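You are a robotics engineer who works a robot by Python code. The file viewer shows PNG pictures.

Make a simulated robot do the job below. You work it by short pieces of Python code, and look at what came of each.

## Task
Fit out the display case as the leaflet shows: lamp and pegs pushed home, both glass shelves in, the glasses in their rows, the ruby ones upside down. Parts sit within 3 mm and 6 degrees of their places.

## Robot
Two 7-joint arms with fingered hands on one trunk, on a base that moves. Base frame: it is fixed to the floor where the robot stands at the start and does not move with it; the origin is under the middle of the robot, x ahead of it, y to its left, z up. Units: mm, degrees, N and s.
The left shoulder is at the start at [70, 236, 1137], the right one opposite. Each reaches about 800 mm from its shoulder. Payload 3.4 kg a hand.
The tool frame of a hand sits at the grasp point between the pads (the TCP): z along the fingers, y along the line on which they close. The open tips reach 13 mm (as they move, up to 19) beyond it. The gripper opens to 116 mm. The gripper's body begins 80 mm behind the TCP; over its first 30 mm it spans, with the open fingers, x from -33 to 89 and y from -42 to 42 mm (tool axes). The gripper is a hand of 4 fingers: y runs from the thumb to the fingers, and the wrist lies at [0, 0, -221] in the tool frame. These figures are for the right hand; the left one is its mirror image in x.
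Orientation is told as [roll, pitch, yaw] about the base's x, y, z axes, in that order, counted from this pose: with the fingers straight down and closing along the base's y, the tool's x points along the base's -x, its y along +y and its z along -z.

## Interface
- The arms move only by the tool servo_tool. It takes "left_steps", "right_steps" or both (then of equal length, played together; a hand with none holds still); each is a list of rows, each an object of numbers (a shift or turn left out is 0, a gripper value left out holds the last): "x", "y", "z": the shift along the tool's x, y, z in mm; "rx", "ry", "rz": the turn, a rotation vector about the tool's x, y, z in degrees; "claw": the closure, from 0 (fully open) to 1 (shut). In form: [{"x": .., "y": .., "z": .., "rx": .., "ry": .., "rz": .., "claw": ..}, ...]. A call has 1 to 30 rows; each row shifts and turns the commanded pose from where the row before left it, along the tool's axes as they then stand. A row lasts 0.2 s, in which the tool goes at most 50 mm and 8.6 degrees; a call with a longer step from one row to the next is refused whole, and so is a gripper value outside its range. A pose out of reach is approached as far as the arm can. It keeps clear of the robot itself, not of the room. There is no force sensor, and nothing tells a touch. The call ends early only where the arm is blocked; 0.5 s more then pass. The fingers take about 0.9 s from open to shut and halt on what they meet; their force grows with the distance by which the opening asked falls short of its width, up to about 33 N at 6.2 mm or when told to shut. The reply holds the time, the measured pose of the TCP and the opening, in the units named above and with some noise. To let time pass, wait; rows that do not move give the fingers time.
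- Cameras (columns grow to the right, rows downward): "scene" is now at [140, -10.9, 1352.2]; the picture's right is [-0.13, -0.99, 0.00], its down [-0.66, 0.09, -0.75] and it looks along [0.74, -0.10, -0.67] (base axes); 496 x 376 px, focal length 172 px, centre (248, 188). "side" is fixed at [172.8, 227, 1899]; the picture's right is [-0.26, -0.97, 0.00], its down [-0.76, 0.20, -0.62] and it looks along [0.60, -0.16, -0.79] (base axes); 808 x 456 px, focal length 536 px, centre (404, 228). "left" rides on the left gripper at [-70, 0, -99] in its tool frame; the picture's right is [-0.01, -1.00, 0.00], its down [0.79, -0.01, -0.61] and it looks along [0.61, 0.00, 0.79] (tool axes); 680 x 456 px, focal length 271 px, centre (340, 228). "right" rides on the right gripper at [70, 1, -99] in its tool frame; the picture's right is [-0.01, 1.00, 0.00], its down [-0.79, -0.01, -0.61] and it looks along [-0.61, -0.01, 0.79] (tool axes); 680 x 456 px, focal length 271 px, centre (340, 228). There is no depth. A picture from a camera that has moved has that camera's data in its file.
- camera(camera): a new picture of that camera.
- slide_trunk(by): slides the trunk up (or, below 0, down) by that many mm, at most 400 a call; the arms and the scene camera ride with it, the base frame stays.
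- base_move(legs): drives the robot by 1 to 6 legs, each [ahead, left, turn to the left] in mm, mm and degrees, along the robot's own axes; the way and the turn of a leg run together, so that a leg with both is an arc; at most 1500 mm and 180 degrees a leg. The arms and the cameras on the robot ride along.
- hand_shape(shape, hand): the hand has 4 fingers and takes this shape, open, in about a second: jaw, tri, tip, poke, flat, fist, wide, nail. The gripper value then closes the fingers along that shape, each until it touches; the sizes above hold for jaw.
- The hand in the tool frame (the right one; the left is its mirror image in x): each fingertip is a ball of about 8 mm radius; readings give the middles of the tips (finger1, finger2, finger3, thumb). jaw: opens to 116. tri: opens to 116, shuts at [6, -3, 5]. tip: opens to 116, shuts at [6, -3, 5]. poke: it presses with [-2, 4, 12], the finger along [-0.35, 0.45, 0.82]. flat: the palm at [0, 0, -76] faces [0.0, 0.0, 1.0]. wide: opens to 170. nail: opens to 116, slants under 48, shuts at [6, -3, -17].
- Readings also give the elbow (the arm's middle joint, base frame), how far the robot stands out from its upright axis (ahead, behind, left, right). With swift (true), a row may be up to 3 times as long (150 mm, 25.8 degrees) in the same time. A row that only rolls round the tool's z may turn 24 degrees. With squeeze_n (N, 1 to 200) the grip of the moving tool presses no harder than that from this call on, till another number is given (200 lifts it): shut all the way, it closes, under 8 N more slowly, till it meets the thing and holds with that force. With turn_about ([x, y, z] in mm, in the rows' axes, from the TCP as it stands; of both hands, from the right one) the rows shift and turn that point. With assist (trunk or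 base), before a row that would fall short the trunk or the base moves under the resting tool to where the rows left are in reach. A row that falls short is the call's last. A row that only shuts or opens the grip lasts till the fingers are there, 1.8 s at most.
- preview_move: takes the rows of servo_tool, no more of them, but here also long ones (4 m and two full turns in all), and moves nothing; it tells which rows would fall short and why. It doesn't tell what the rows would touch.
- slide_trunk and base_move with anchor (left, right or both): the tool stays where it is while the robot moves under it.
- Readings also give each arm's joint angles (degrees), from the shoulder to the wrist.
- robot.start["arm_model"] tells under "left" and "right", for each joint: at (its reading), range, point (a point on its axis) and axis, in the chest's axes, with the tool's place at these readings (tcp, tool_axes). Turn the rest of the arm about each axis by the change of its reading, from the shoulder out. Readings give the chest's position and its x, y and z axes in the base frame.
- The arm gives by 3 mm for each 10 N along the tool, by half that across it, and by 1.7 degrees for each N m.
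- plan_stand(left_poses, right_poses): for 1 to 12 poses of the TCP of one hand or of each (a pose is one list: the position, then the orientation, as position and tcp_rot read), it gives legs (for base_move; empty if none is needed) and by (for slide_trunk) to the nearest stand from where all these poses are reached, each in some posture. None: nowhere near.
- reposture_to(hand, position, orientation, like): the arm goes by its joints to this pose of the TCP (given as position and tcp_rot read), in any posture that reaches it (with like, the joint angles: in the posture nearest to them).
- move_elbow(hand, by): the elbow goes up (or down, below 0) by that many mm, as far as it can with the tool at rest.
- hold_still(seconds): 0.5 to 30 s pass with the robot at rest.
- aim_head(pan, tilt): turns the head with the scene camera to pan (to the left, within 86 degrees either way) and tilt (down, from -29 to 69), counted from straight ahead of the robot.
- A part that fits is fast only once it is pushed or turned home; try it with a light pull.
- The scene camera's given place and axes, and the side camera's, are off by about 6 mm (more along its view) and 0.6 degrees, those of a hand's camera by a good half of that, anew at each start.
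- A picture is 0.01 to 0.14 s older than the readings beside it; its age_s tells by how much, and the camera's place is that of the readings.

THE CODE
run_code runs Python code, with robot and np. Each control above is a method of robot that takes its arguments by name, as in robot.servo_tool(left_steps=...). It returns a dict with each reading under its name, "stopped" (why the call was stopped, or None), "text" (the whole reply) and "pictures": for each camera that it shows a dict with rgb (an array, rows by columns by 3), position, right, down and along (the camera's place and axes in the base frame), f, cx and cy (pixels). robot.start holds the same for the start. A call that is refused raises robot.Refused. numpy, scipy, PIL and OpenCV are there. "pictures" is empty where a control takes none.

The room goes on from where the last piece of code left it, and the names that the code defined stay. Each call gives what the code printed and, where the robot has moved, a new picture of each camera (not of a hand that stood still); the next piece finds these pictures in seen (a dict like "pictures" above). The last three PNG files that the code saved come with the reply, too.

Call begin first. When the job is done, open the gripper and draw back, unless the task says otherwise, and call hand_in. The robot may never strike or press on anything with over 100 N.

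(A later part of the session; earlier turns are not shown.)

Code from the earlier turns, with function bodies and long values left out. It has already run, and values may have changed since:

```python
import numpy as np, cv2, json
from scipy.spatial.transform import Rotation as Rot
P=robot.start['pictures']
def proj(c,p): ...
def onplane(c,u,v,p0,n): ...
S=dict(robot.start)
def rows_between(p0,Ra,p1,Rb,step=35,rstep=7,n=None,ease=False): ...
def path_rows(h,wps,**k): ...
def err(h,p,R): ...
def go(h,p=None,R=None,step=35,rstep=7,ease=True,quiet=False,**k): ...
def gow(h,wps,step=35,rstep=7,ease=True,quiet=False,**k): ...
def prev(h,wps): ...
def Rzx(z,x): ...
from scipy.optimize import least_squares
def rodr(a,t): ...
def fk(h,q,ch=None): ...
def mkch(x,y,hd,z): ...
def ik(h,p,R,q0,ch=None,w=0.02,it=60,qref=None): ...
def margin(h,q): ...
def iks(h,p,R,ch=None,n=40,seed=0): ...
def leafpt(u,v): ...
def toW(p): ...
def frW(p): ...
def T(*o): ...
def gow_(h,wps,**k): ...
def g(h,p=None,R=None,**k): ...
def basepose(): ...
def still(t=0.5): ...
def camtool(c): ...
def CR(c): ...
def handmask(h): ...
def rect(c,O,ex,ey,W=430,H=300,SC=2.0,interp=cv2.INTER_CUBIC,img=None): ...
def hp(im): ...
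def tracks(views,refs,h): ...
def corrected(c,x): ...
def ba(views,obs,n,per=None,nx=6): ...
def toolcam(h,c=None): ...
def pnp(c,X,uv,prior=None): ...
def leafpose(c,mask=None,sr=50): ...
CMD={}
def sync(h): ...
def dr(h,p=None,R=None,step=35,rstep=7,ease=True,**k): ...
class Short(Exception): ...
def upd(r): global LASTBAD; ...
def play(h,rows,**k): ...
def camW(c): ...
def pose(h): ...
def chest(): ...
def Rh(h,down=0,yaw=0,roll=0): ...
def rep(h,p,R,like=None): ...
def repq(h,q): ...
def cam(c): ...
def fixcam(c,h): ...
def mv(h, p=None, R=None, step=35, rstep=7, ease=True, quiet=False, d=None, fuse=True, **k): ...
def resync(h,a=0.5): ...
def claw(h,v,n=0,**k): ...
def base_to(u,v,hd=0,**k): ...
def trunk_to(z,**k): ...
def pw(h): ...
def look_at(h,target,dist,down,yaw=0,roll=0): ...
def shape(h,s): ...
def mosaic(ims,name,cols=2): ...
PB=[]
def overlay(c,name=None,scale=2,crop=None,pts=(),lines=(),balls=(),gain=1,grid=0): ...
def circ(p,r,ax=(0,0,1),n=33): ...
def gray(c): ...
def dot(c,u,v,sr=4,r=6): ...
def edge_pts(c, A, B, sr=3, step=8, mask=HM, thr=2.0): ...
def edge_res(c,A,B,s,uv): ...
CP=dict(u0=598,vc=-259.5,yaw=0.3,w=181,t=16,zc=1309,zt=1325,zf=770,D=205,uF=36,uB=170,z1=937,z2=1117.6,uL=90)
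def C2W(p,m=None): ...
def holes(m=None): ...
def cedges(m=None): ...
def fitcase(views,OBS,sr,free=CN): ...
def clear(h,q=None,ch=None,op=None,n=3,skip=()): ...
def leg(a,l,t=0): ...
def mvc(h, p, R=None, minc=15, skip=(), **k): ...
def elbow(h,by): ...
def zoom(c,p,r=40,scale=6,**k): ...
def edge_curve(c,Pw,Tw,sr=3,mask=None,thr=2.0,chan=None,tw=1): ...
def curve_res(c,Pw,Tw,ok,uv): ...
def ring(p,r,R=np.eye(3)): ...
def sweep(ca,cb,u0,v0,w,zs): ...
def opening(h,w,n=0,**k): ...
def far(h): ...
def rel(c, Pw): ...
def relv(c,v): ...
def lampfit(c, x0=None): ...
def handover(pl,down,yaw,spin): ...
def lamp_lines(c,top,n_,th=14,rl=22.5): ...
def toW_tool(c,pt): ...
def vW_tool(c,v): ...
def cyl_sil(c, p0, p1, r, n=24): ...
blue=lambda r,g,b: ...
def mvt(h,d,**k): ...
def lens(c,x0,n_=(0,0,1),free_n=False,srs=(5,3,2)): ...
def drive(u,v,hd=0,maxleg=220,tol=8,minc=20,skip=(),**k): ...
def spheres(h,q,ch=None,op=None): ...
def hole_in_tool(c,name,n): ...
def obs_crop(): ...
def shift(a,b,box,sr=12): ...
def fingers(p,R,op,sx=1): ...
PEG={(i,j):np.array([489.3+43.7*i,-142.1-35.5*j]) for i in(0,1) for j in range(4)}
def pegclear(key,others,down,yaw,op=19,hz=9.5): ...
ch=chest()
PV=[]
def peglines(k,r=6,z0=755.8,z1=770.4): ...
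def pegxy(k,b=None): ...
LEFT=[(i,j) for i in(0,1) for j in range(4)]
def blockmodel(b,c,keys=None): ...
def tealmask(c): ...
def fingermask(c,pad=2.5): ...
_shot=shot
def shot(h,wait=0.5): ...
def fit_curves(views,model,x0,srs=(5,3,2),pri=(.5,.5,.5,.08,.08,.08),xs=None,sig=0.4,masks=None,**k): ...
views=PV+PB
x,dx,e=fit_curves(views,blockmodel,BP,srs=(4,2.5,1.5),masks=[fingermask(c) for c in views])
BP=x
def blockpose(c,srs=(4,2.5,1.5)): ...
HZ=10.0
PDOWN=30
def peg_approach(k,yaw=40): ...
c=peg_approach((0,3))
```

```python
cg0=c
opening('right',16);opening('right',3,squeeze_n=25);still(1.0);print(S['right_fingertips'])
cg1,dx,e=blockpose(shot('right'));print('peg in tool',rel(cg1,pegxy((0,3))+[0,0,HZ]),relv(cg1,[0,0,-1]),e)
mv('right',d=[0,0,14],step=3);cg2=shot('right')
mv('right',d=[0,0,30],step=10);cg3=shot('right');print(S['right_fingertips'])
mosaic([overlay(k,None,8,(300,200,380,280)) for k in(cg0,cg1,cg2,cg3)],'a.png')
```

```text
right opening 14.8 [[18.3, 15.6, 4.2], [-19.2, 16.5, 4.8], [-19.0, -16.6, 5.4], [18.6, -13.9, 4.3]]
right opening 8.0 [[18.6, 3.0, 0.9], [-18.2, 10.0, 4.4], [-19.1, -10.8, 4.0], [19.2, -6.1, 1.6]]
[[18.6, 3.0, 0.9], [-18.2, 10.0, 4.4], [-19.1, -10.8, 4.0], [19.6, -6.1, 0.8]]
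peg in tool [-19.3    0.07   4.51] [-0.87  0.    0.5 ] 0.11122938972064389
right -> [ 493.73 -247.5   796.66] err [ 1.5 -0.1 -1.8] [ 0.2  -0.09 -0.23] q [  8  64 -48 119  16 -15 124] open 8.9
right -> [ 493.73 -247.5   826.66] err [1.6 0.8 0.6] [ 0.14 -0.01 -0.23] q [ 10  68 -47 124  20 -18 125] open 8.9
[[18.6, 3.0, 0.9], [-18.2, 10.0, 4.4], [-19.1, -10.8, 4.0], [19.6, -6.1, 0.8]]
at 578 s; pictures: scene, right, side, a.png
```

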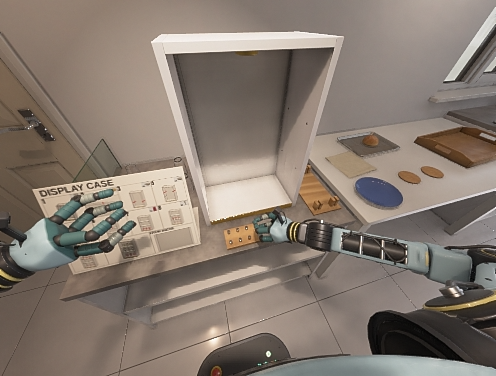

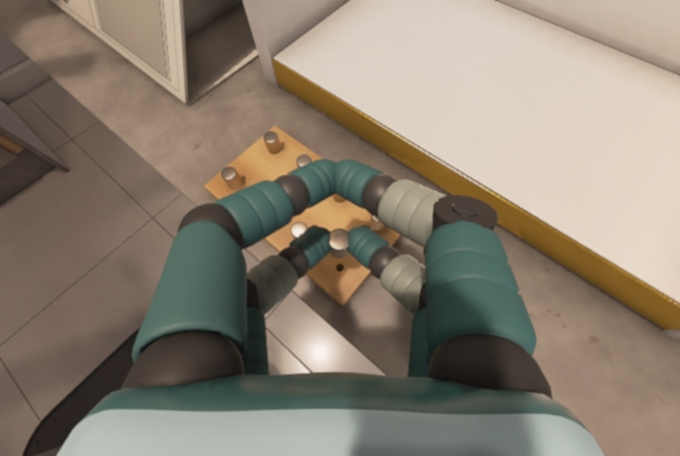

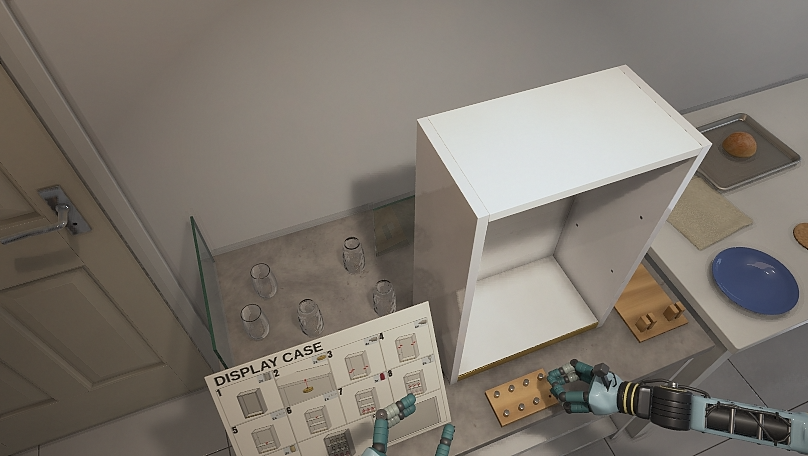

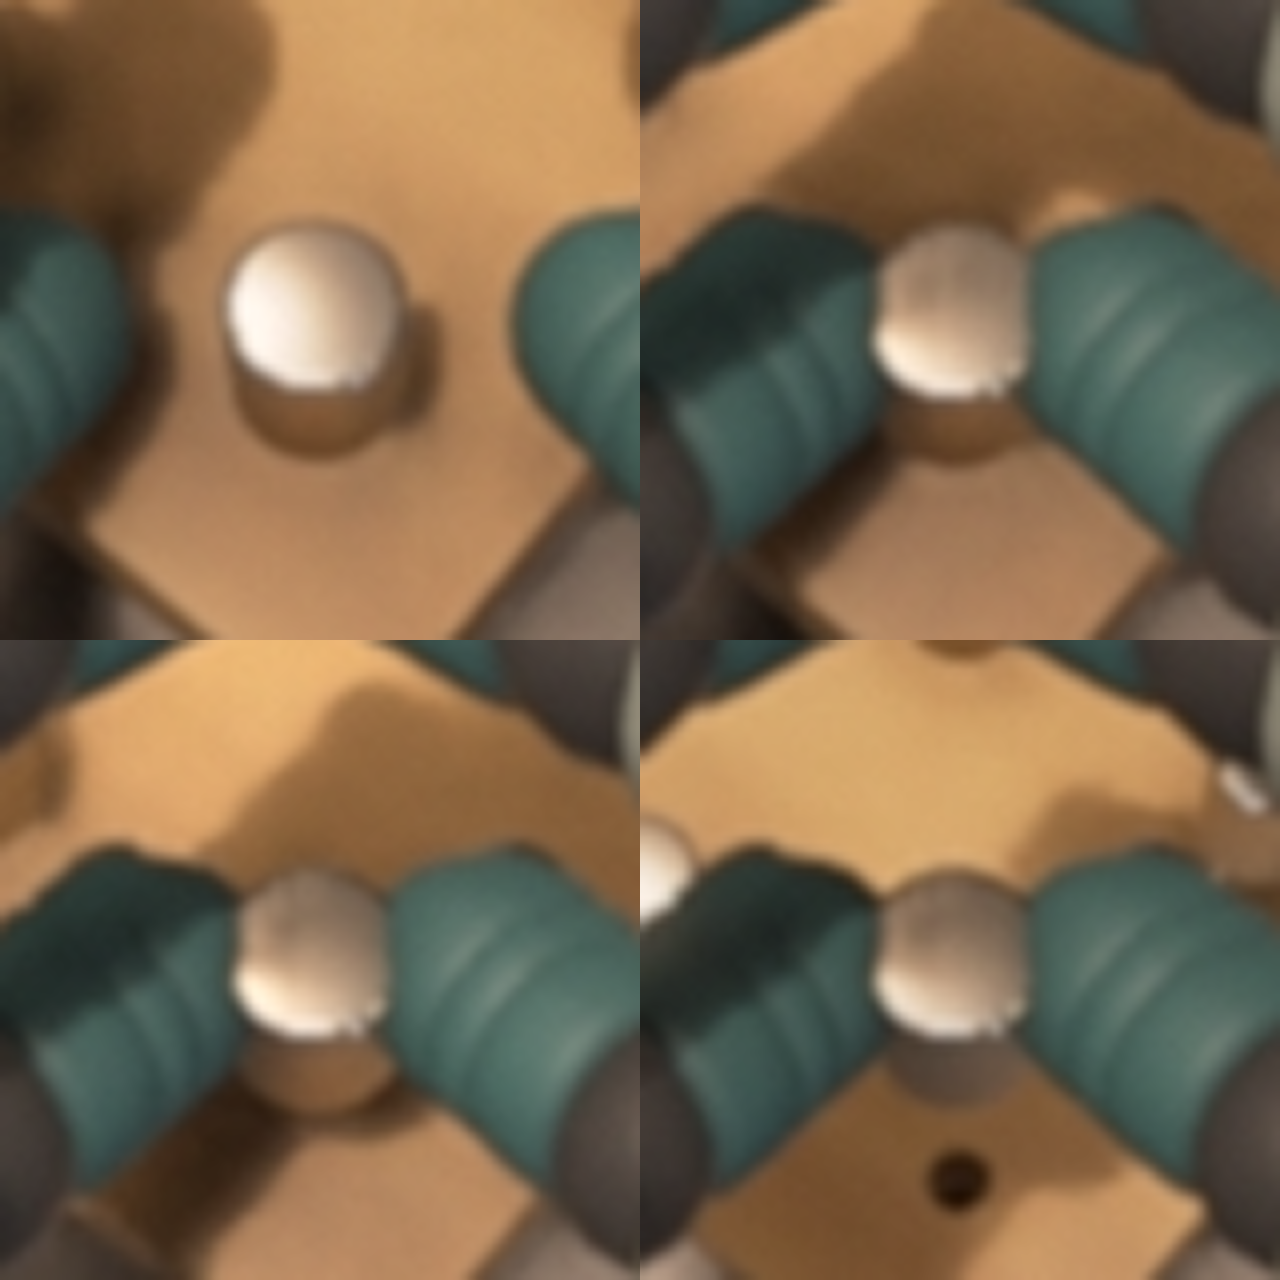

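```python
LEFT.remove((0,3))
AX0=relv(cg1,[0,0,-1]);PG0=rel(cg1,pegxy((0,3))+[0,0,15])   # axis towards the pin, and centre of the head's end face, in the tool
def pegfit(c,top,ax,free_tilt=True):
    # outline of the head as the hand camera sees it between the fingertips
    tc=toolcam(c['h'],c);e1=np.array([0,1.,0]);e2=np.cross(ax,e1);e2/=np.linalg.norm(e2)
    def par(x):
        a=ax+e2*np.radians(x[2]);a/=np.linalg.norm(a);return top+e1*x[0]+e2*x[1],a
    def model(x,c_):
        t,a=par(x);n=40;P_,T_=cyl_sil(c_,t+a*0.5,t+a*15,BP[8],n=n);k=abs(np.r_[np.linspace(-1,1,n),np.linspace(-1,1,n)])<0.5;return P_[k],T_[k]
    x,dx,e=fit_curves([tc],model,[0,0,0],pri=[1e-3]*6,srs=(3,1.5),xs=[3,3,10 if free_tilt else 1e-3],sig=0.3,thr=1.5);return x,*par(x),e
for k in(cg0,cg1,cg2,cg3): print(pegfit(k,PG0,AX0))
R=Rh('right',30,40)
mvc('right',[480,-150,1000],R);mvc('right',np.array([490,-15,1135])-R@far('right'),R)
cl=shot('left');cr=shot('right');x,t,a,e=pegfit(cr,PG0,AX0);print(x,t,a,e)
tw=toW_tool(cr,t);aw=vW_tool(cr,a)
def peg_lines(t,a,pl=9): return [circ(t,5.8,a),circ(t+a*15,5.8,a),circ(t+a*(15+pl),2.5,a),[t,t+a*(15+pl)]]
mosaic([zoom(cl,tw+aw*10,32,10,grid=10),zoom(cl,tw+aw*10,32,10,lines=peg_lines(tw,aw))],'a.png')
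```

```text
(array([ 0.16, -0.42,  1.95]), array([-14.75,   0.22,   2.4 ]), array([-0.89,  0.  ,  0.47]), 0.01827989084980951)
(array([ 0.16,  0.6 , -0.37]), array([-15.25,   0.22,   1.51]), array([-0.87,  0.  ,  0.5 ]), 0.10657188207608781)
(array([-0.13,  1.5 , -3.66]), array([-15.7 ,  -0.07,   0.72]), array([-0.84,  0.  ,  0.55]), 0.10973312007490026)
(array([-0.06,  0.35,  0.59]), array([-15.13,  -0.  ,   1.73]), array([-0.87,  0.  ,  0.49]), 0.024657430642765692)
right -> [ 480. -150. 1000.] err [ 1.6 -0.3 -0.1] [ 0.14 -0.01 -0.23] q [ 34  53 -44 143  35 -60 126] open 8.9
   clear [(115, 'tip', 'caseL'), (171, 'tip', 'leaf6'), (173, 'tip', 'leaf7')] elbow [ 222. -540. 1011.]
right -> [ 493.96  -11.68 1153.95] err [ 1.6  0.4 -0.6] [ 0.17 -0.12 -0.21] q [ 69  12 -50 122  39 -90 133] open 8.9
   clear [(89, 'finger', 'caseL'), (131, 'cam', 'caseT'), (172, 'elbow', 'caseR')] elbow [ 369. -371. 1072.]
[-0.02  0.23  0.32] [-15.07   0.04   1.83] [-0.87  0.    0.49] 0.022775187500103065
at 584 s; pictures: scene, right, left, side, a.png
```

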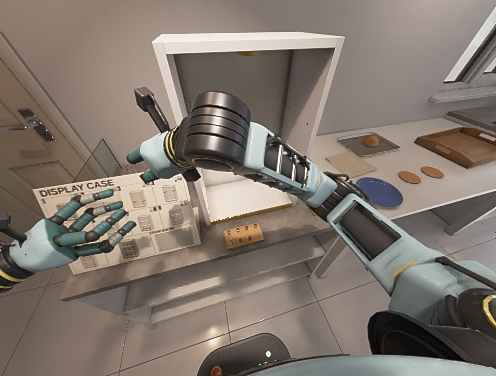

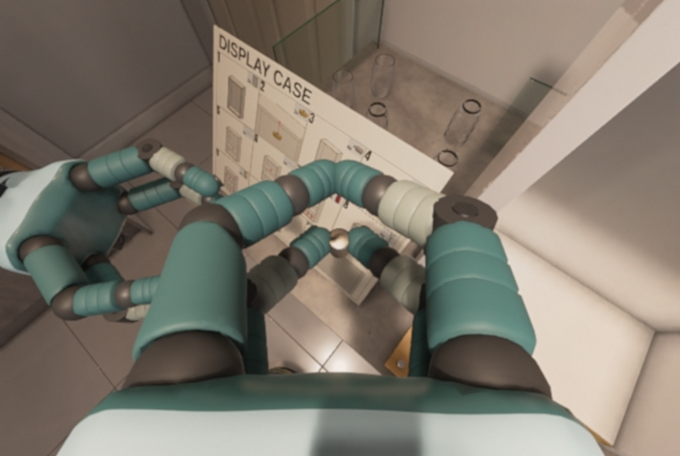

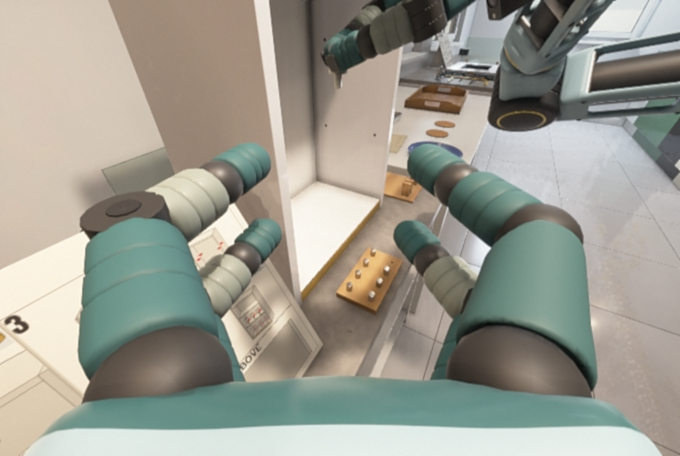

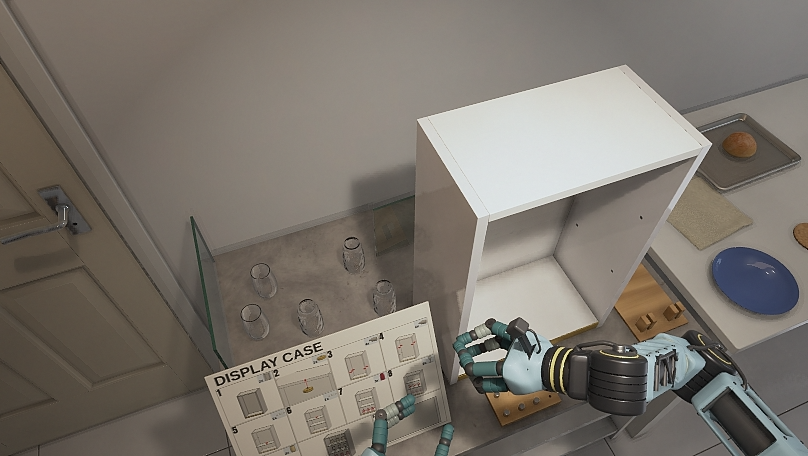

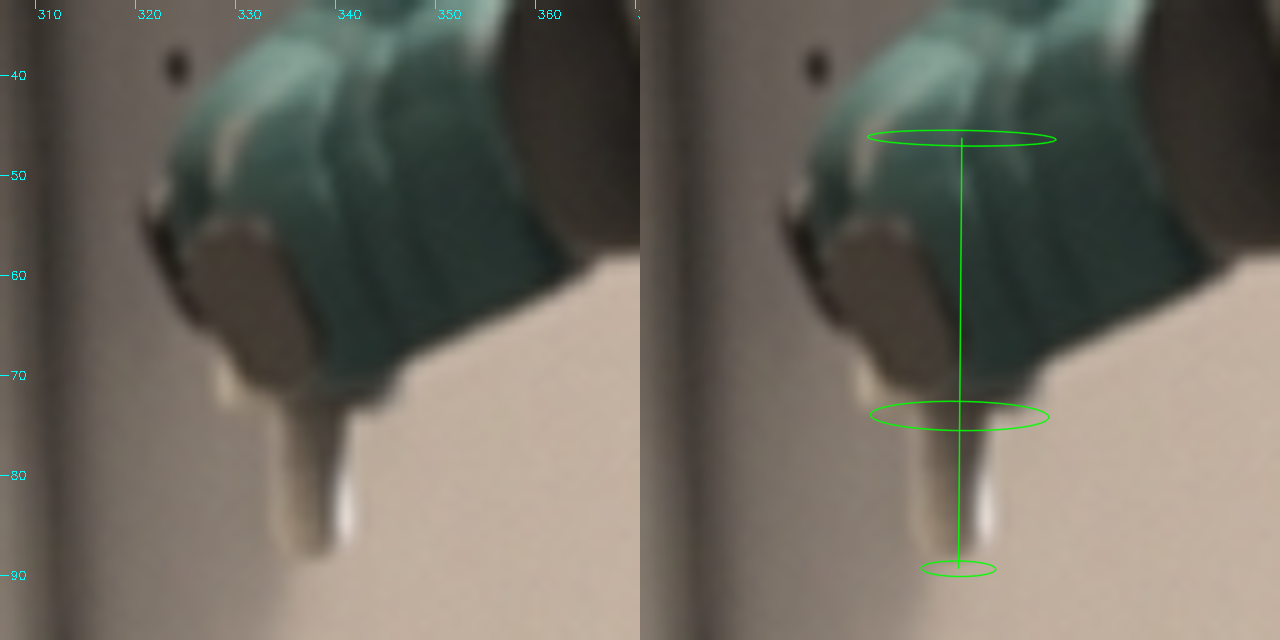

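```python
PL_=9.0
def wall_n(name):
    a=np.radians(CP['yaw']);return np.array([-np.sin(a),np.cos(a),0])*(1 if name[0]=='L' else -1)
def peg_R(name,ax):
    s=1 if name[0]=='L' else -1;R=Rh('right',0,s*PDOWN,s*90)
    return Rot.align_vectors([wall_n(name)],[R@ax])[0].as_matrix()@R
def peg_pose(name,top,ax,standoff):
    R=peg_R(name,ax);return holes()[name]-wall_n(name)*standoff-R@(top+ax*(15+PL_)),R
def pv(h,wps):
    p,R=CMD[h];rows=[]
    for q,Q in wps: rows+=rows_between(p,R,np.array(q,float),Q,150,25);p,R=np.array(q,float),Q
    r=robot.preview_move(**{h+'_steps':rows});t=r['text'];ok='short' not in t
    if not ok:print(t)
    return ok
TOP,AX=t,a
mvc('right',[520,-200,980],Rh('right',25,25))
w1=(np.array([580,-270,940.]),Rh('right',10,-10,-45));w2=peg_pose('RF1',TOP,AX,60);w3=peg_pose('RF1',TOP,AX,25)
print(pv('right',[w1,w2,w3]))
mvc('right',*w1);mvc('right',*w2);mvc('right',*w3,minc=10,step=15)
c=shot('right');overlay(c,'a.png',2,lines=cedges(),pts=holes().values());print(pegfit(c,PG0,AX0))
```

```text
right -> [ 520. -200.  980.] err [ 1.   1.5 -1.2] [ 0.16 -0.04  0.07] q [ 28  56 -46 141  14 -58 141] open 8.9
   clear [(119, 'tip', 'caseL'), (177, 'tip', 'leaf6'), (177, 'tip', 'leaf7')] elbow [ 201. -550. 1007.]
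True
right -> [ 580. -270.  940.] err [2.4 0.7 0.8] [0.3  0.04 0.29] q [ 32  44 -64 124 -31 -78 128] open 8.9
   clear [(129, 'finger', 'block'), (140, 'cam', 'caseL'), (141, 'finger', 'caseB')] elbow [ 229. -504.  972.]
right -> [ 638.87 -343.1   938.29] err [0.8 1.3 0. ] [0.29 0.03 0.01] q [ 43  38 -71 102 -38 -88  95] open 8.9
   clear [(72, 'tip', 'caseR'), (110, 'wrist', 'block'), (123, 'cam', 'caseL')] elbow [ 266. -480.  982.]
right -> [ 639.09 -378.1   938.29] err [1.2 0.5 1. ] [ 0.33 -0.11  0.01] q [ 42  44 -71 104 -36 -85  98] open 8.9
   clear [(37, 'tip', 'caseR'), (109, 'wrist', 'block'), (123, 'finger', 'caseB')] elbow [ 258. -504.  997.]
(array([ 0.13,  0.34, -0.36]), array([-15.13,   0.19,   1.74]), array([-0.87,  0.  ,  0.5 ]), 0.04513686616423873)
at 594 s; pictures: scene, right, left, side, a.png
```

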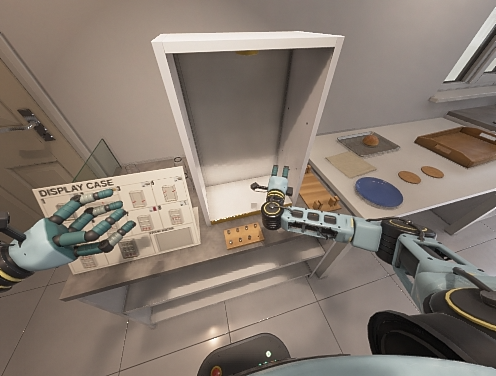

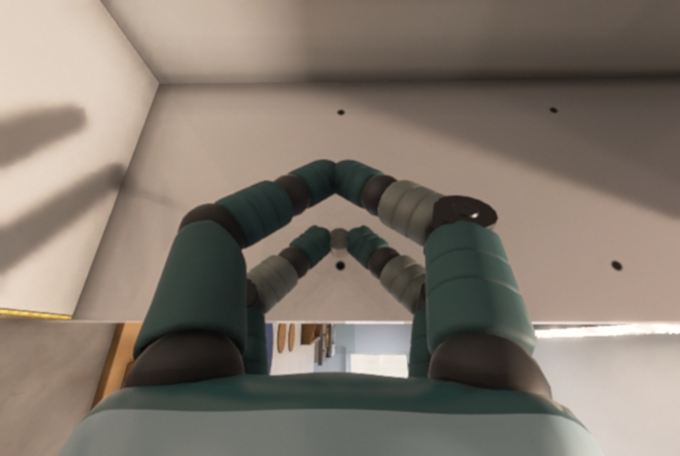

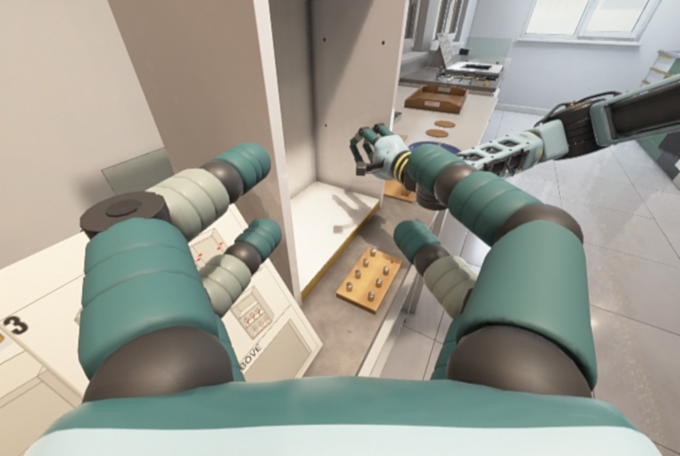

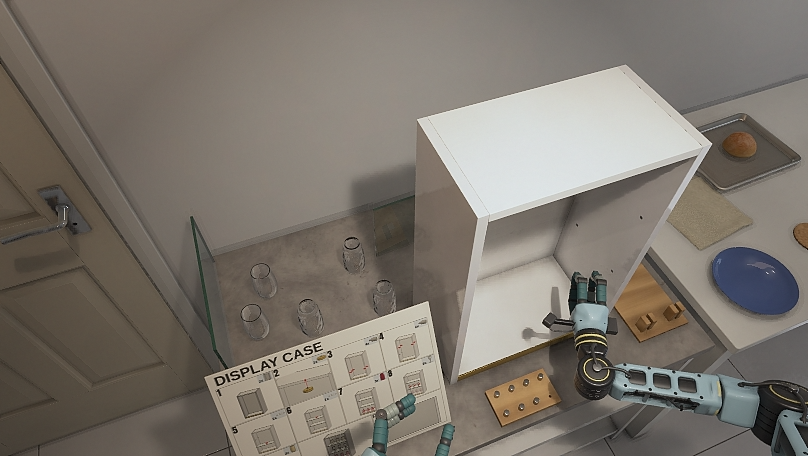

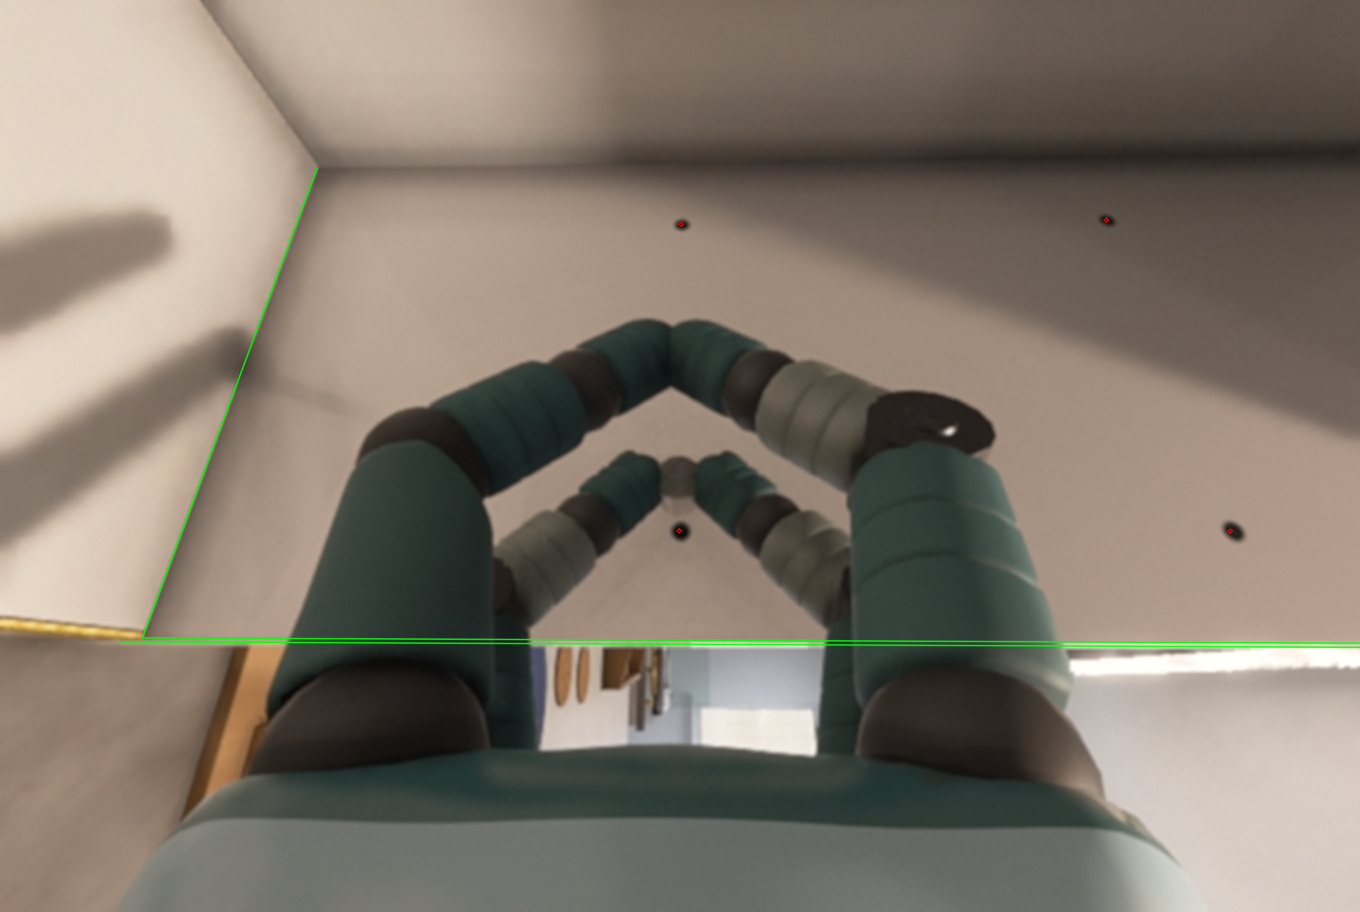

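```python
DONE=set(['LAMP'])
def casepose(c,target=None,verbose=False,pri=(1.2,1.2,1.2,.12,.12,.12),edges=True):
    m=fingermask(c) if 'tips' in c else None;H=holes();ob=[]
    for n,p in H.items():
        if n in DONE or (p-c['position'])@c['along']<40:continue
        uv=proj(c,p);r=int(np.clip(2.8*271/((p-c['position'])@c['along'])*1.25+3.5,5,11))
        if not(r+6<uv[0]<673-r and r+6<uv[1]<449-r):continue
        if m is not None and m[int(uv[1])-r+2:int(uv[1])+r-1,int(uv[0])-r+2:int(uv[0])+r-1].min()==0:continue
        q,mx,ar=dot(c,*uv,sr=5,r=r)
        if mx>0.4: ob.append((n,p,q))
    ed=[e_ for i,e_ in enumerate(cedges()) if i in(0,1,4,6,7,8)] if edges else []
    cc=c
    for sr in(3,1.5):
        E=[edge_pts(cc,A,B,sr,mask=m) for A,B in ed]
        def res(x):
            k=corrected(c,x);r=[(proj(k,p)-q)/(0.1 if n==target else 0.2) for n,p,q in ob]
            r+=[edge_res(k,A,B,s,uv)/2.5 for (A,B),(s,uv) in zip(ed,E) if len(s)]
            return np.concatenate(r+[x/np.array(pri)])
        s=least_squares(res,np.zeros(6),loss='soft_l1');cc=corrected(c,s.x)
    if verbose: print('  casepose',s.x,{n:(proj(cc,p)-q).round(2).tolist() for n,p,q in ob})
    cc['seen']=[o[0] for o in ob];return cc
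def peg_state(name,verbose=True,usehole=True):
    global TOP,AX
    c=shot('right')
    if not usehole: DONE.add(name)
    cc=casepose(c,name,verbose)
    if not usehole: DONE.discard(name)
    x,t,a,e=pegfit(c,PG0,AX0)
    ht=rel(cc,holes()[name]);nt=relv(cc,wall_n(name));tip=TOP+AX*(15+PL_);v=ht-tip;so=v@nt;lat=v-so*nt
    if verbose: print('  pegfit',x,round(e,2),'standoff %.2f'%so,'lateral W',CMD['right'][1]@lat,'tilt',np.degrees(np.cross(AX,nt)),'err',err('right',*CMD['right'])[0])
    return cc,so,CMD['right'][1]@lat,(x,t,a,e)
name='RF1';n=wall_n(name)
cc,so,lat,pf=peg_state(name)
TOP,AX=(pf[1]+t)/2,(pf[2]+a)/np.linalg.norm(pf[2]+a)
mv('right',d=lat+n*(so-12),step=6,quiet=True);cc,so,lat,pf=peg_state(name);ims=[overlay(cc,None,8,(300,210,380,290))]
mv('right',d=lat+n*(so-3),step=4,quiet=True);cc,so,lat,pf=peg_state(name,usehole=False);ims.append(overlay(cc,None,8,(300,210,380,290),lines=[circ(holes()[name],2.8,n)]))
mosaic(ims,'a.png')
```

```text
casepose [-0.71  0.42  0.49  0.2   0.03  0.04] {'RF1': [-0.01, 0.01], 'RF2': [-0.08, 0.01], 'RB1': [0.09, -0.06], 'RB2': [0.07, -0.05]}
  pegfit [ 0.13  0.35 -0.71] 0.05 standoff 25.27 lateral W [-0.72 -0.   -0.03] tilt [-0.19 -0.19 -0.34] err [1.2 0.5 0.9]
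  casepose [-0.64  0.9   0.59  0.18  0.03  0.03] {'RF2': [-0.07, 0.06], 'RB1': [0.02, -0.02], 'RB2': [0.06, -0.07]}
  pegfit [0.19 0.23 1.65] 0.07 standoff 11.68 lateral W [-0.76 -0.   -0.33] tilt [-0.19 -0.67 -0.33] err [ 1.9 -0.   1.4]
  casepose [-0.95 -0.25  0.49  0.15  0.02  0.  ] {'RF2': [-0.04, 0.06], 'RB1': [0.01, -0.01], 'RB2': [0.02, -0.07]}
  pegfit [ 0.25  0.35 -1.26] 0.05 standoff 4.35 lateral W [0.37 0.   0.56] tilt [-0.19 -0.7  -0.34] err [0.4 1.5 1. ]
at 599 s; pictures: scene, right, side, a.png
```

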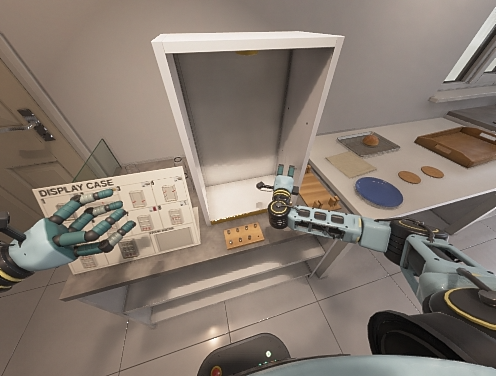

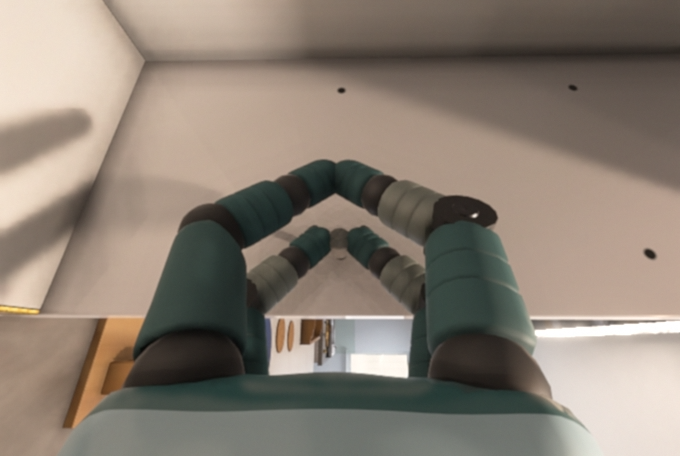

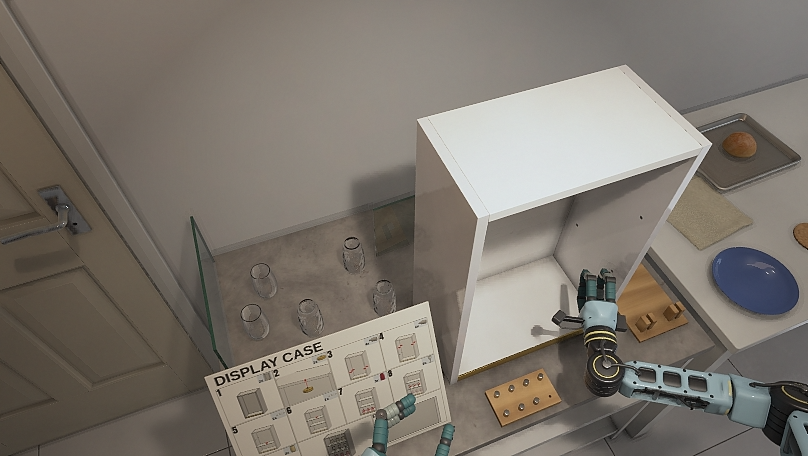

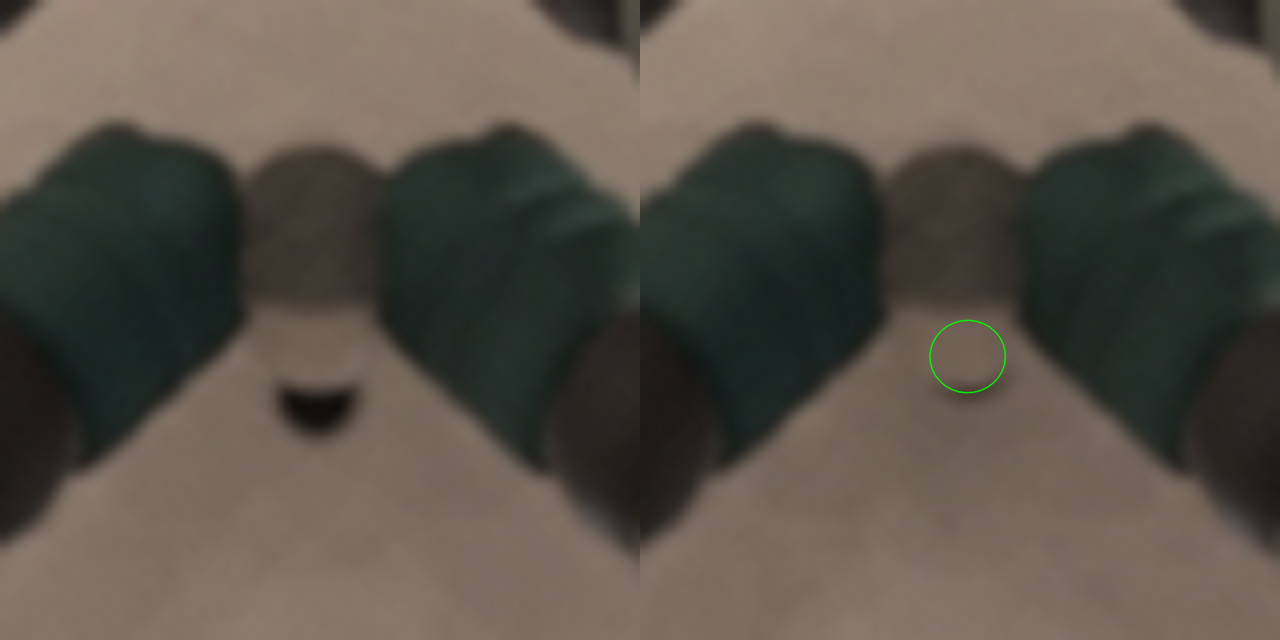

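```python
for tgt in(1.5,-1.5,-4.0,-6.5,-9.0):
    d=n*(so-tgt)+(lat*0.8 if so>0 else 0)
    mv('right',d=d,step=1.5,ease=False,quiet=True);so0=so;cc,so,lat,pf=peg_state(name,usehole=False)
    print('-> wanted',tgt,'got',round(so,2))
    if so-tgt>1.8:break
overlay(cc,'a.png',8,(300,210,380,290),lines=[circ(holes()[name],2.8,n)]);
```

```text
casepose [-1.06  0.23  0.65  0.15 -0.09  0.06] {'RF2': [-0.05, 0.07], 'RB1': [0.07, -0.05], 'RB2': [-0.01, -0.06]}
  pegfit [ 0.18  0.31 -0.4 ] 0.06 standoff 0.40 lateral W [-0.22  0.    0.73] tilt [-0.17 -0.68 -0.3 ] err [ 1.2 -0.2 -0.3]
-> wanted 1.5 got 0.4
  casepose [-0.75  0.31  1.3   0.25  0.03  0.05] {'RF2': [-0.05, 0.09], 'RB1': [0.01, -0.03], 'RB2': [0.03, -0.08]}
  pegfit [ 0.23  0.33 -1.37] 0.04 standoff -0.74 lateral W [0.25 0.   0.13] tilt [-0.19 -0.7  -0.32] err [ 0.9  1.5 -0.5]
-> wanted -1.5 got -0.74
  casepose [-0.6  -0.34 -0.24  0.22 -0.02  0.05] {'RF2': [-0.03, 0.08], 'RB1': [0.04, -0.04], 'RB2': [-0.0, -0.06]}
  pegfit [ 0.23  0.32 -2.66] 0.08 standoff -3.11 lateral W [ 0.54  0.   -0.12] tilt [-0.21 -0.74 -0.36] err [ 0.3  1.2 -0.5]
-> wanted -4.0 got -3.11
  casepose [-0.89 -0.02  0.46  0.2   0.04  0.05] {'RF2': [-0.03, 0.12], 'RB1': [0.01, -0.03], 'RB2': [0.0, -0.09]}
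  pegfit [ 0.32  0.3  -3.1 ] 0.06 standoff -4.55 lateral W [0.69 0.   0.08] tilt [-0.19 -0.76 -0.33] err [-0.3  3.9  0.2]
-> wanted -6.5 got -4.55
at 604 s; pictures: scene, right, left, side, a.png
```

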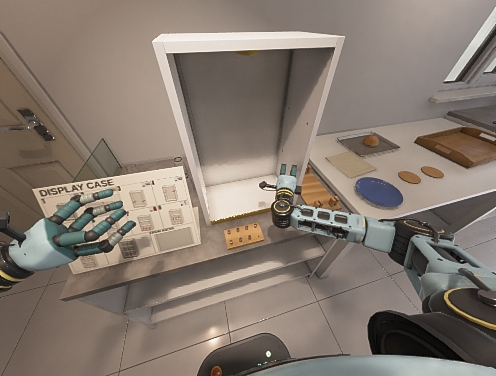

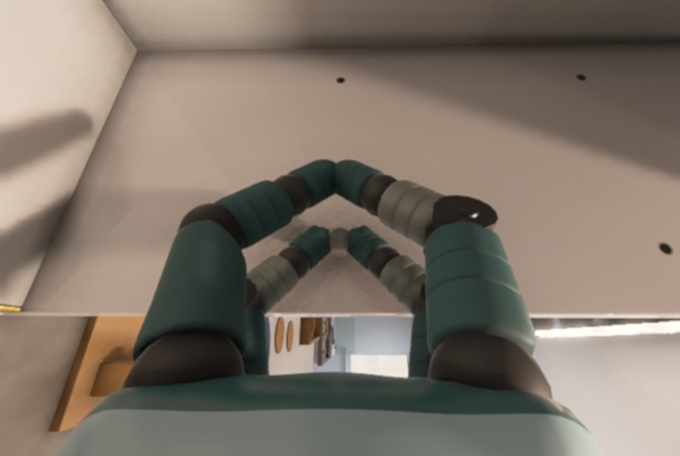

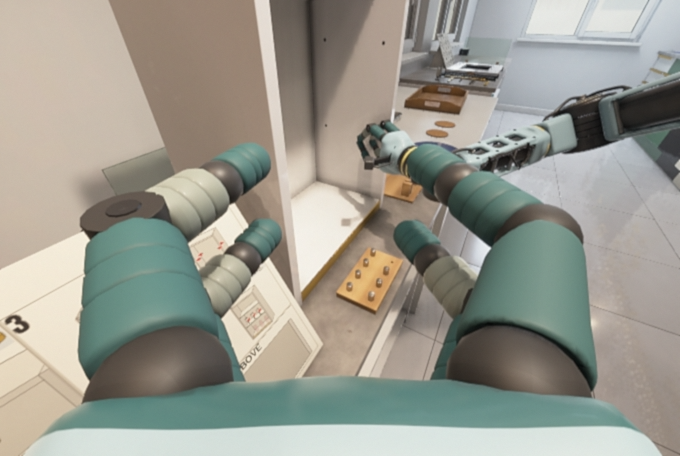

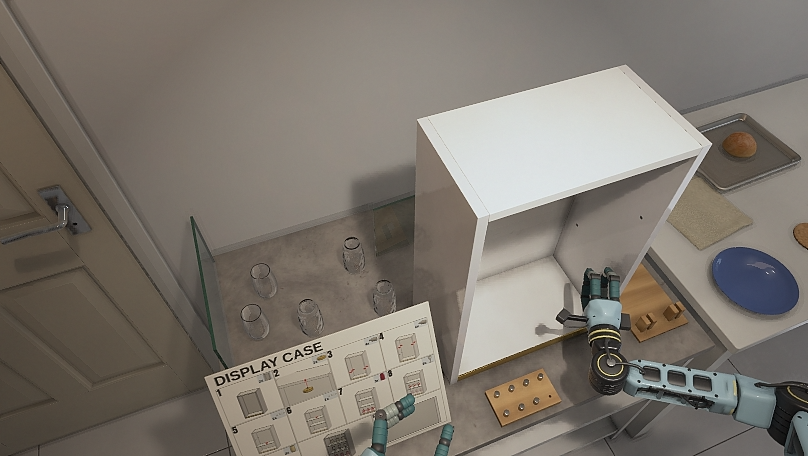

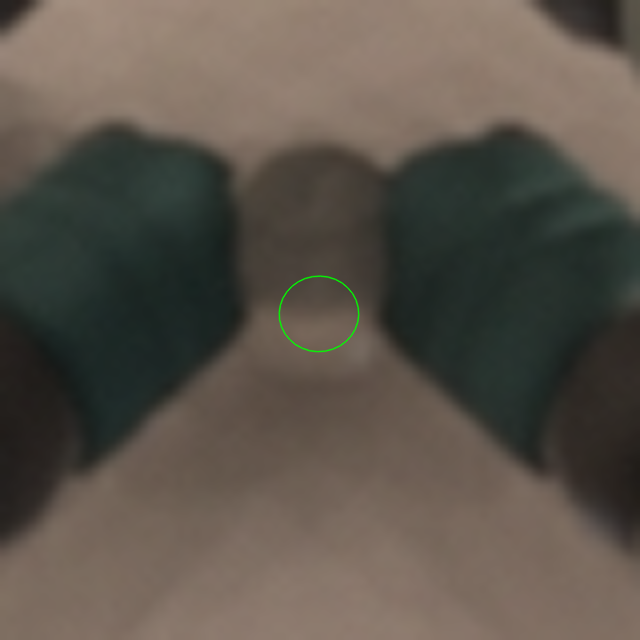

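```python
SIDE0=camW(P['side'])
def casemoved():
    s=cam('side');return [shift(SIDE0,s,b,4)[0].tolist() for b in[(405,108,440,140),(605,55,640,85),(465,200,500,235),(690,130,725,160)]]
print(casemoved())
def push(d,tag=''):
    global so,lat,cc,pf
    mv('right',d=d,step=1.5,ease=False,quiet=True);cc,so,lat,pf=peg_state(name,False,usehole=False)
    print(tag,np.round(d,1),'standoff %.2f'%so,'lat',lat,'peg',pf[0],'err',*err('right',*CMD['right']))
push(np.array([0.9,0,0]));push(n*1.5);push(n*1.5)
print(casemoved())
overlay(cc,'a.png',8,(300,210,380,290),lines=[circ(holes()[name],2.8,n)]);
```

```text
[[0.0, 0.0], [0.0, 0.0], [0.0, 0.0], [0.0, 0.0]]
 [0.9 0.  0. ] standoff -4.92 lat [-0.05 -0.   -0.3 ] peg [ 0.21  0.16 -0.38] err [-1.6  3.3  0.4] [ 0.37 -0.02  0.01]
 [ 0.  -1.5 -0. ] standoff -5.00 lat [-0.42 -0.01 -0.54] peg [0.07 0.09 0.34] err [2.  5.5 0. ] [ 0.46 -0.07  0.01]
 [ 0.  -1.5 -0. ] standoff -6.52 lat [-0.46 -0.   -0.4 ] peg [-0.01 -0.07  0.57] err [0.7 5.1 0. ] [ 0.37 -0.02  0.11]
[[0.0, 0.0], [0.0, 0.0], [0.0, 0.0], [0.0, 0.0]]
at 607 s; pictures: scene, left, side, a.png
```

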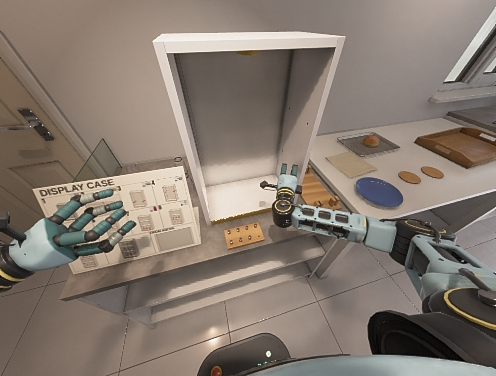

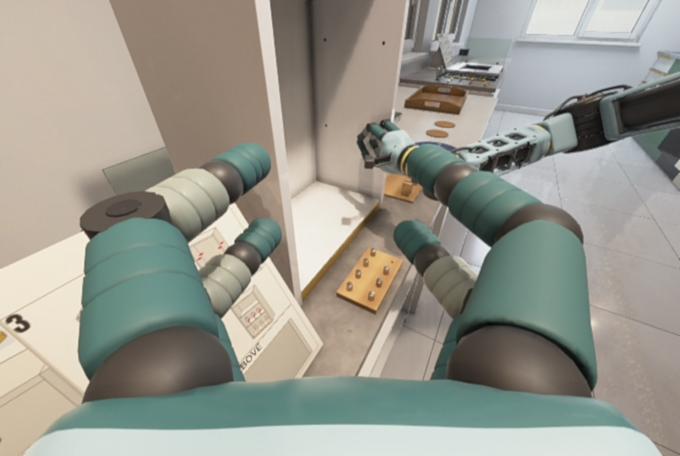

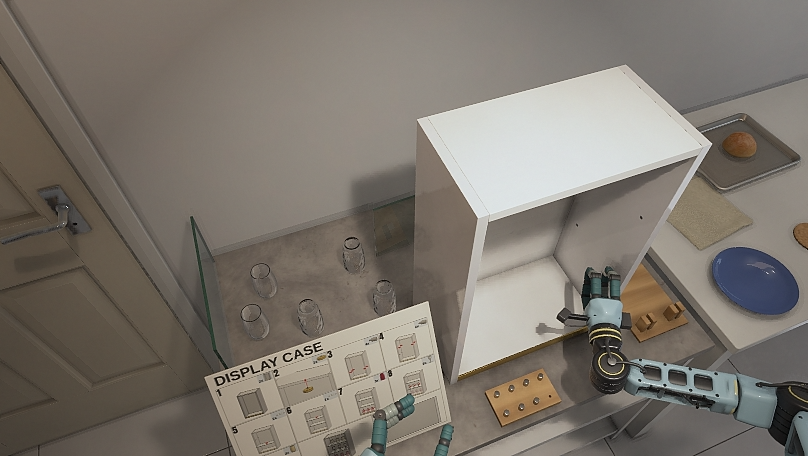

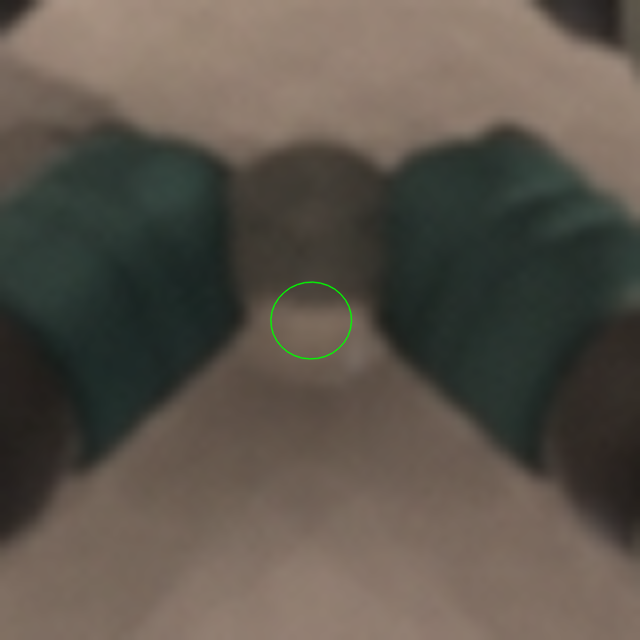

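```python
for i in range(3): push(n*1.5+(lat*0.4 if i==0 else 0))
print(casemoved(),S['right_fingertips'])
overlay(cc,'a.png',8,(300,210,380,290),lines=[circ(holes()[name],2.8,n),circ(holes()[name],5.8,n),circ(holes()[name]-n*15,5.8,n)]);
```

```text
[-0.2 -1.5 -0.2] standoff -9.14 lat [-0.3  -0.   -0.15] peg [ 0.46  0.29 -2.28] err [-0.2  3.2 -1.1] [ 0.37 -0.02  0.11]
 [ 0.  -1.5  0. ] standoff -10.45 lat [-0.35 -0.   -0.36] peg [ 0.14  0.09 -0.17] err [0.6 4.1 0. ] [ 0.37 -0.02  0.11]
 [ 0.  -1.5  0. ] standoff -10.70 lat [-0.43 -0.   -0.17] peg [-0.19 -0.44  3.39] err [ 0.7  5.4 -0.3] [0.43 0.29 0.21]
[[0.0, 0.0], [0.0, 0.0], [0.0, 0.0], [0.0, 0.0]] [[18.6, 3.0, 0.9], [-18.2, 10.0, 4.4], [-19.1, -10.8, 4.0], [19.6, -6.1, 0.8]]
at 611 s; pictures: scene, right, left, side, a.png
```

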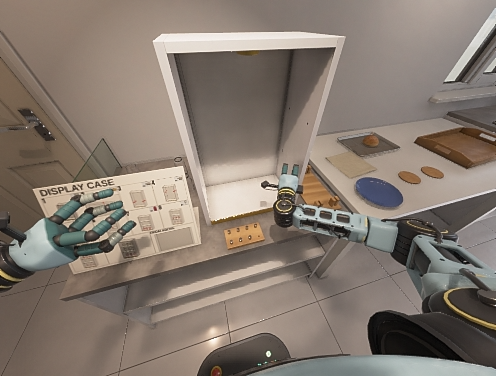

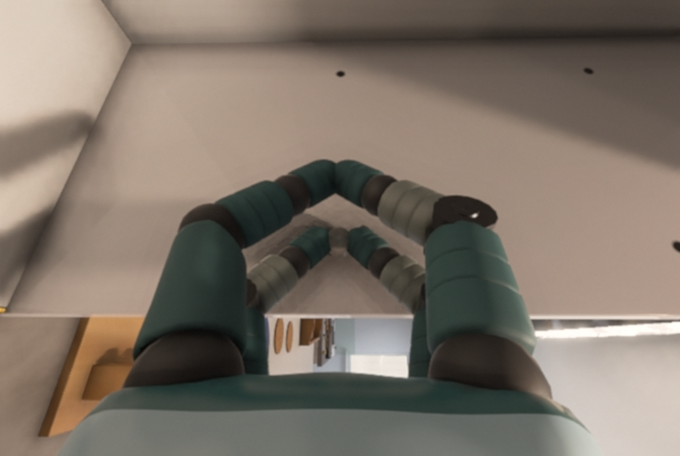

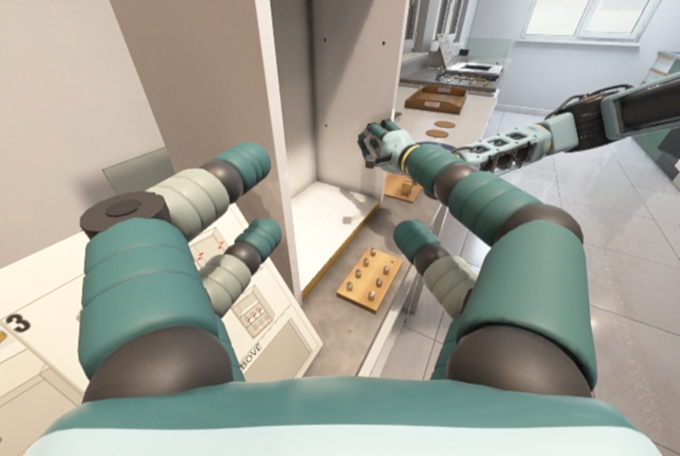

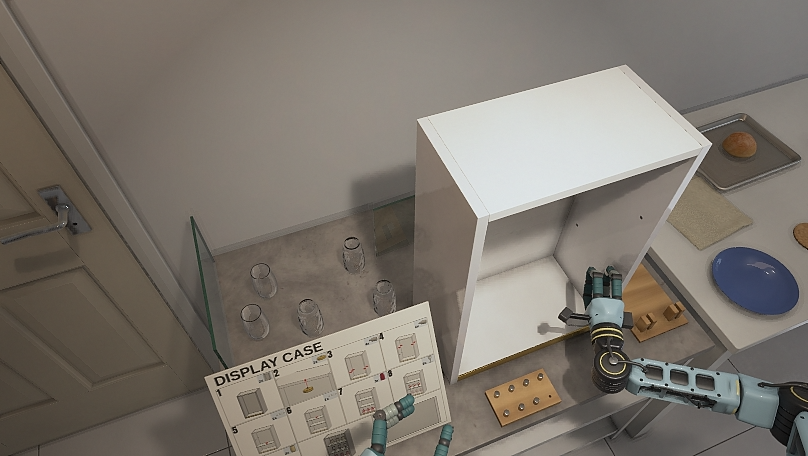

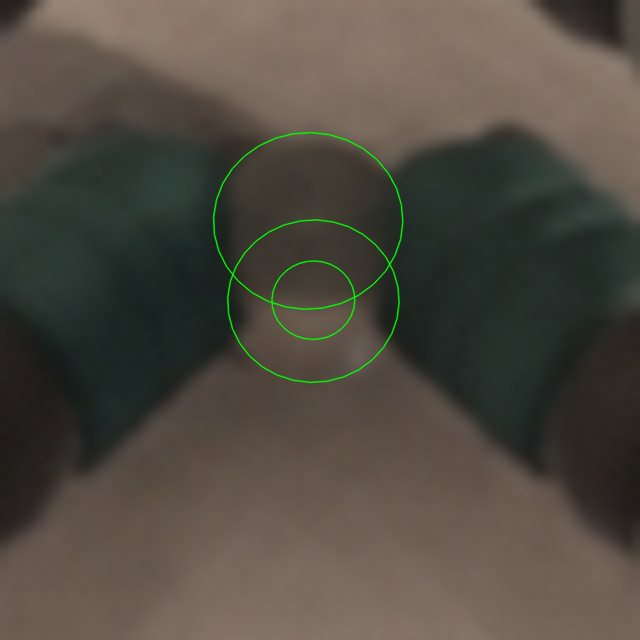

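```python
push(-n*5,'relax');push(-n*2.5,'pull');push(n*2.0,'back')
opening('right',26);mv('right',d=-n*25,step=8,quiet=True);DONE.add(name)
c1_=casepose(shot('right'),verbose=True)
mvc('right',[590,-370,940],Rh('right',0,-5,-90),step=20);c2_=casepose(shot('right'),verbose=True)
def homelines(name,out=0): 
    n=wall_n(name);H=holes()[name]-n*out;return [circ(H,5.8,n),circ(H-n*15,5.8,n)]
mosaic([zoom(k,holes()[name]-n*7,28,10,gain=2,**kw) for k in(c1_,c2_) for kw in({},dict(lines=homelines(name)))],'a.png')
```

```text
relax [-0.  5.  0.] standoff -10.09 lat [-0.57 -0.   -0.06] peg [-0.28 -0.21  3.75] err [ 0.9  0.9 -0.3] [0.2  0.08 0.01]
pull [-0.   2.5  0. ] standoff -9.72 lat [-0.58 -0.   -0.16] peg [ 0.35  0.42 -0.79] err [ 0.9 -1.2 -0.2] [ 0.42  0.07 -0.09]
back [ 0. -2. -0.] standoff -9.86 lat [-0.5 -0.  -0. ] peg [0.34 0.17 0.16] err [ 0.8  0.6 -0.4] [0.29 0.03 0.01]
right opening 26.0 [[18.5, 20.3, 5.6], [-18.5, 20.7, 4.4], [-18.5, -20.7, 4.4], [19.2, -20.6, 5.9]]
  casepose [-1.04 -0.31  0.54  0.26  0.02  0.02] {'RF2': [-0.05, 0.08], 'RB1': [0.01, -0.03], 'RB2': [0.03, -0.08]}
right -> [ 590. -370.  940.] err [ 0.8  0.3 -0.1] [ 0.22  0.18 -0.2 ] q [ 37  67 -73 121 -44 -63 110] open 26.1
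   clear [(44, 'tip', 'caseR'), (122, 'finger', 'rack'), (128, 'finger', 'caseB')] elbow [ 190. -571. 1046.]
  casepose [-0.04 -0.18  0.8   0.12  0.05  0.03] {'RF2': [-0.09, 0.07], 'RB1': [0.04, 0.01], 'RB2': [0.12, -0.09]}
at 620 s; pictures: scene, right, left, side, a.png
```

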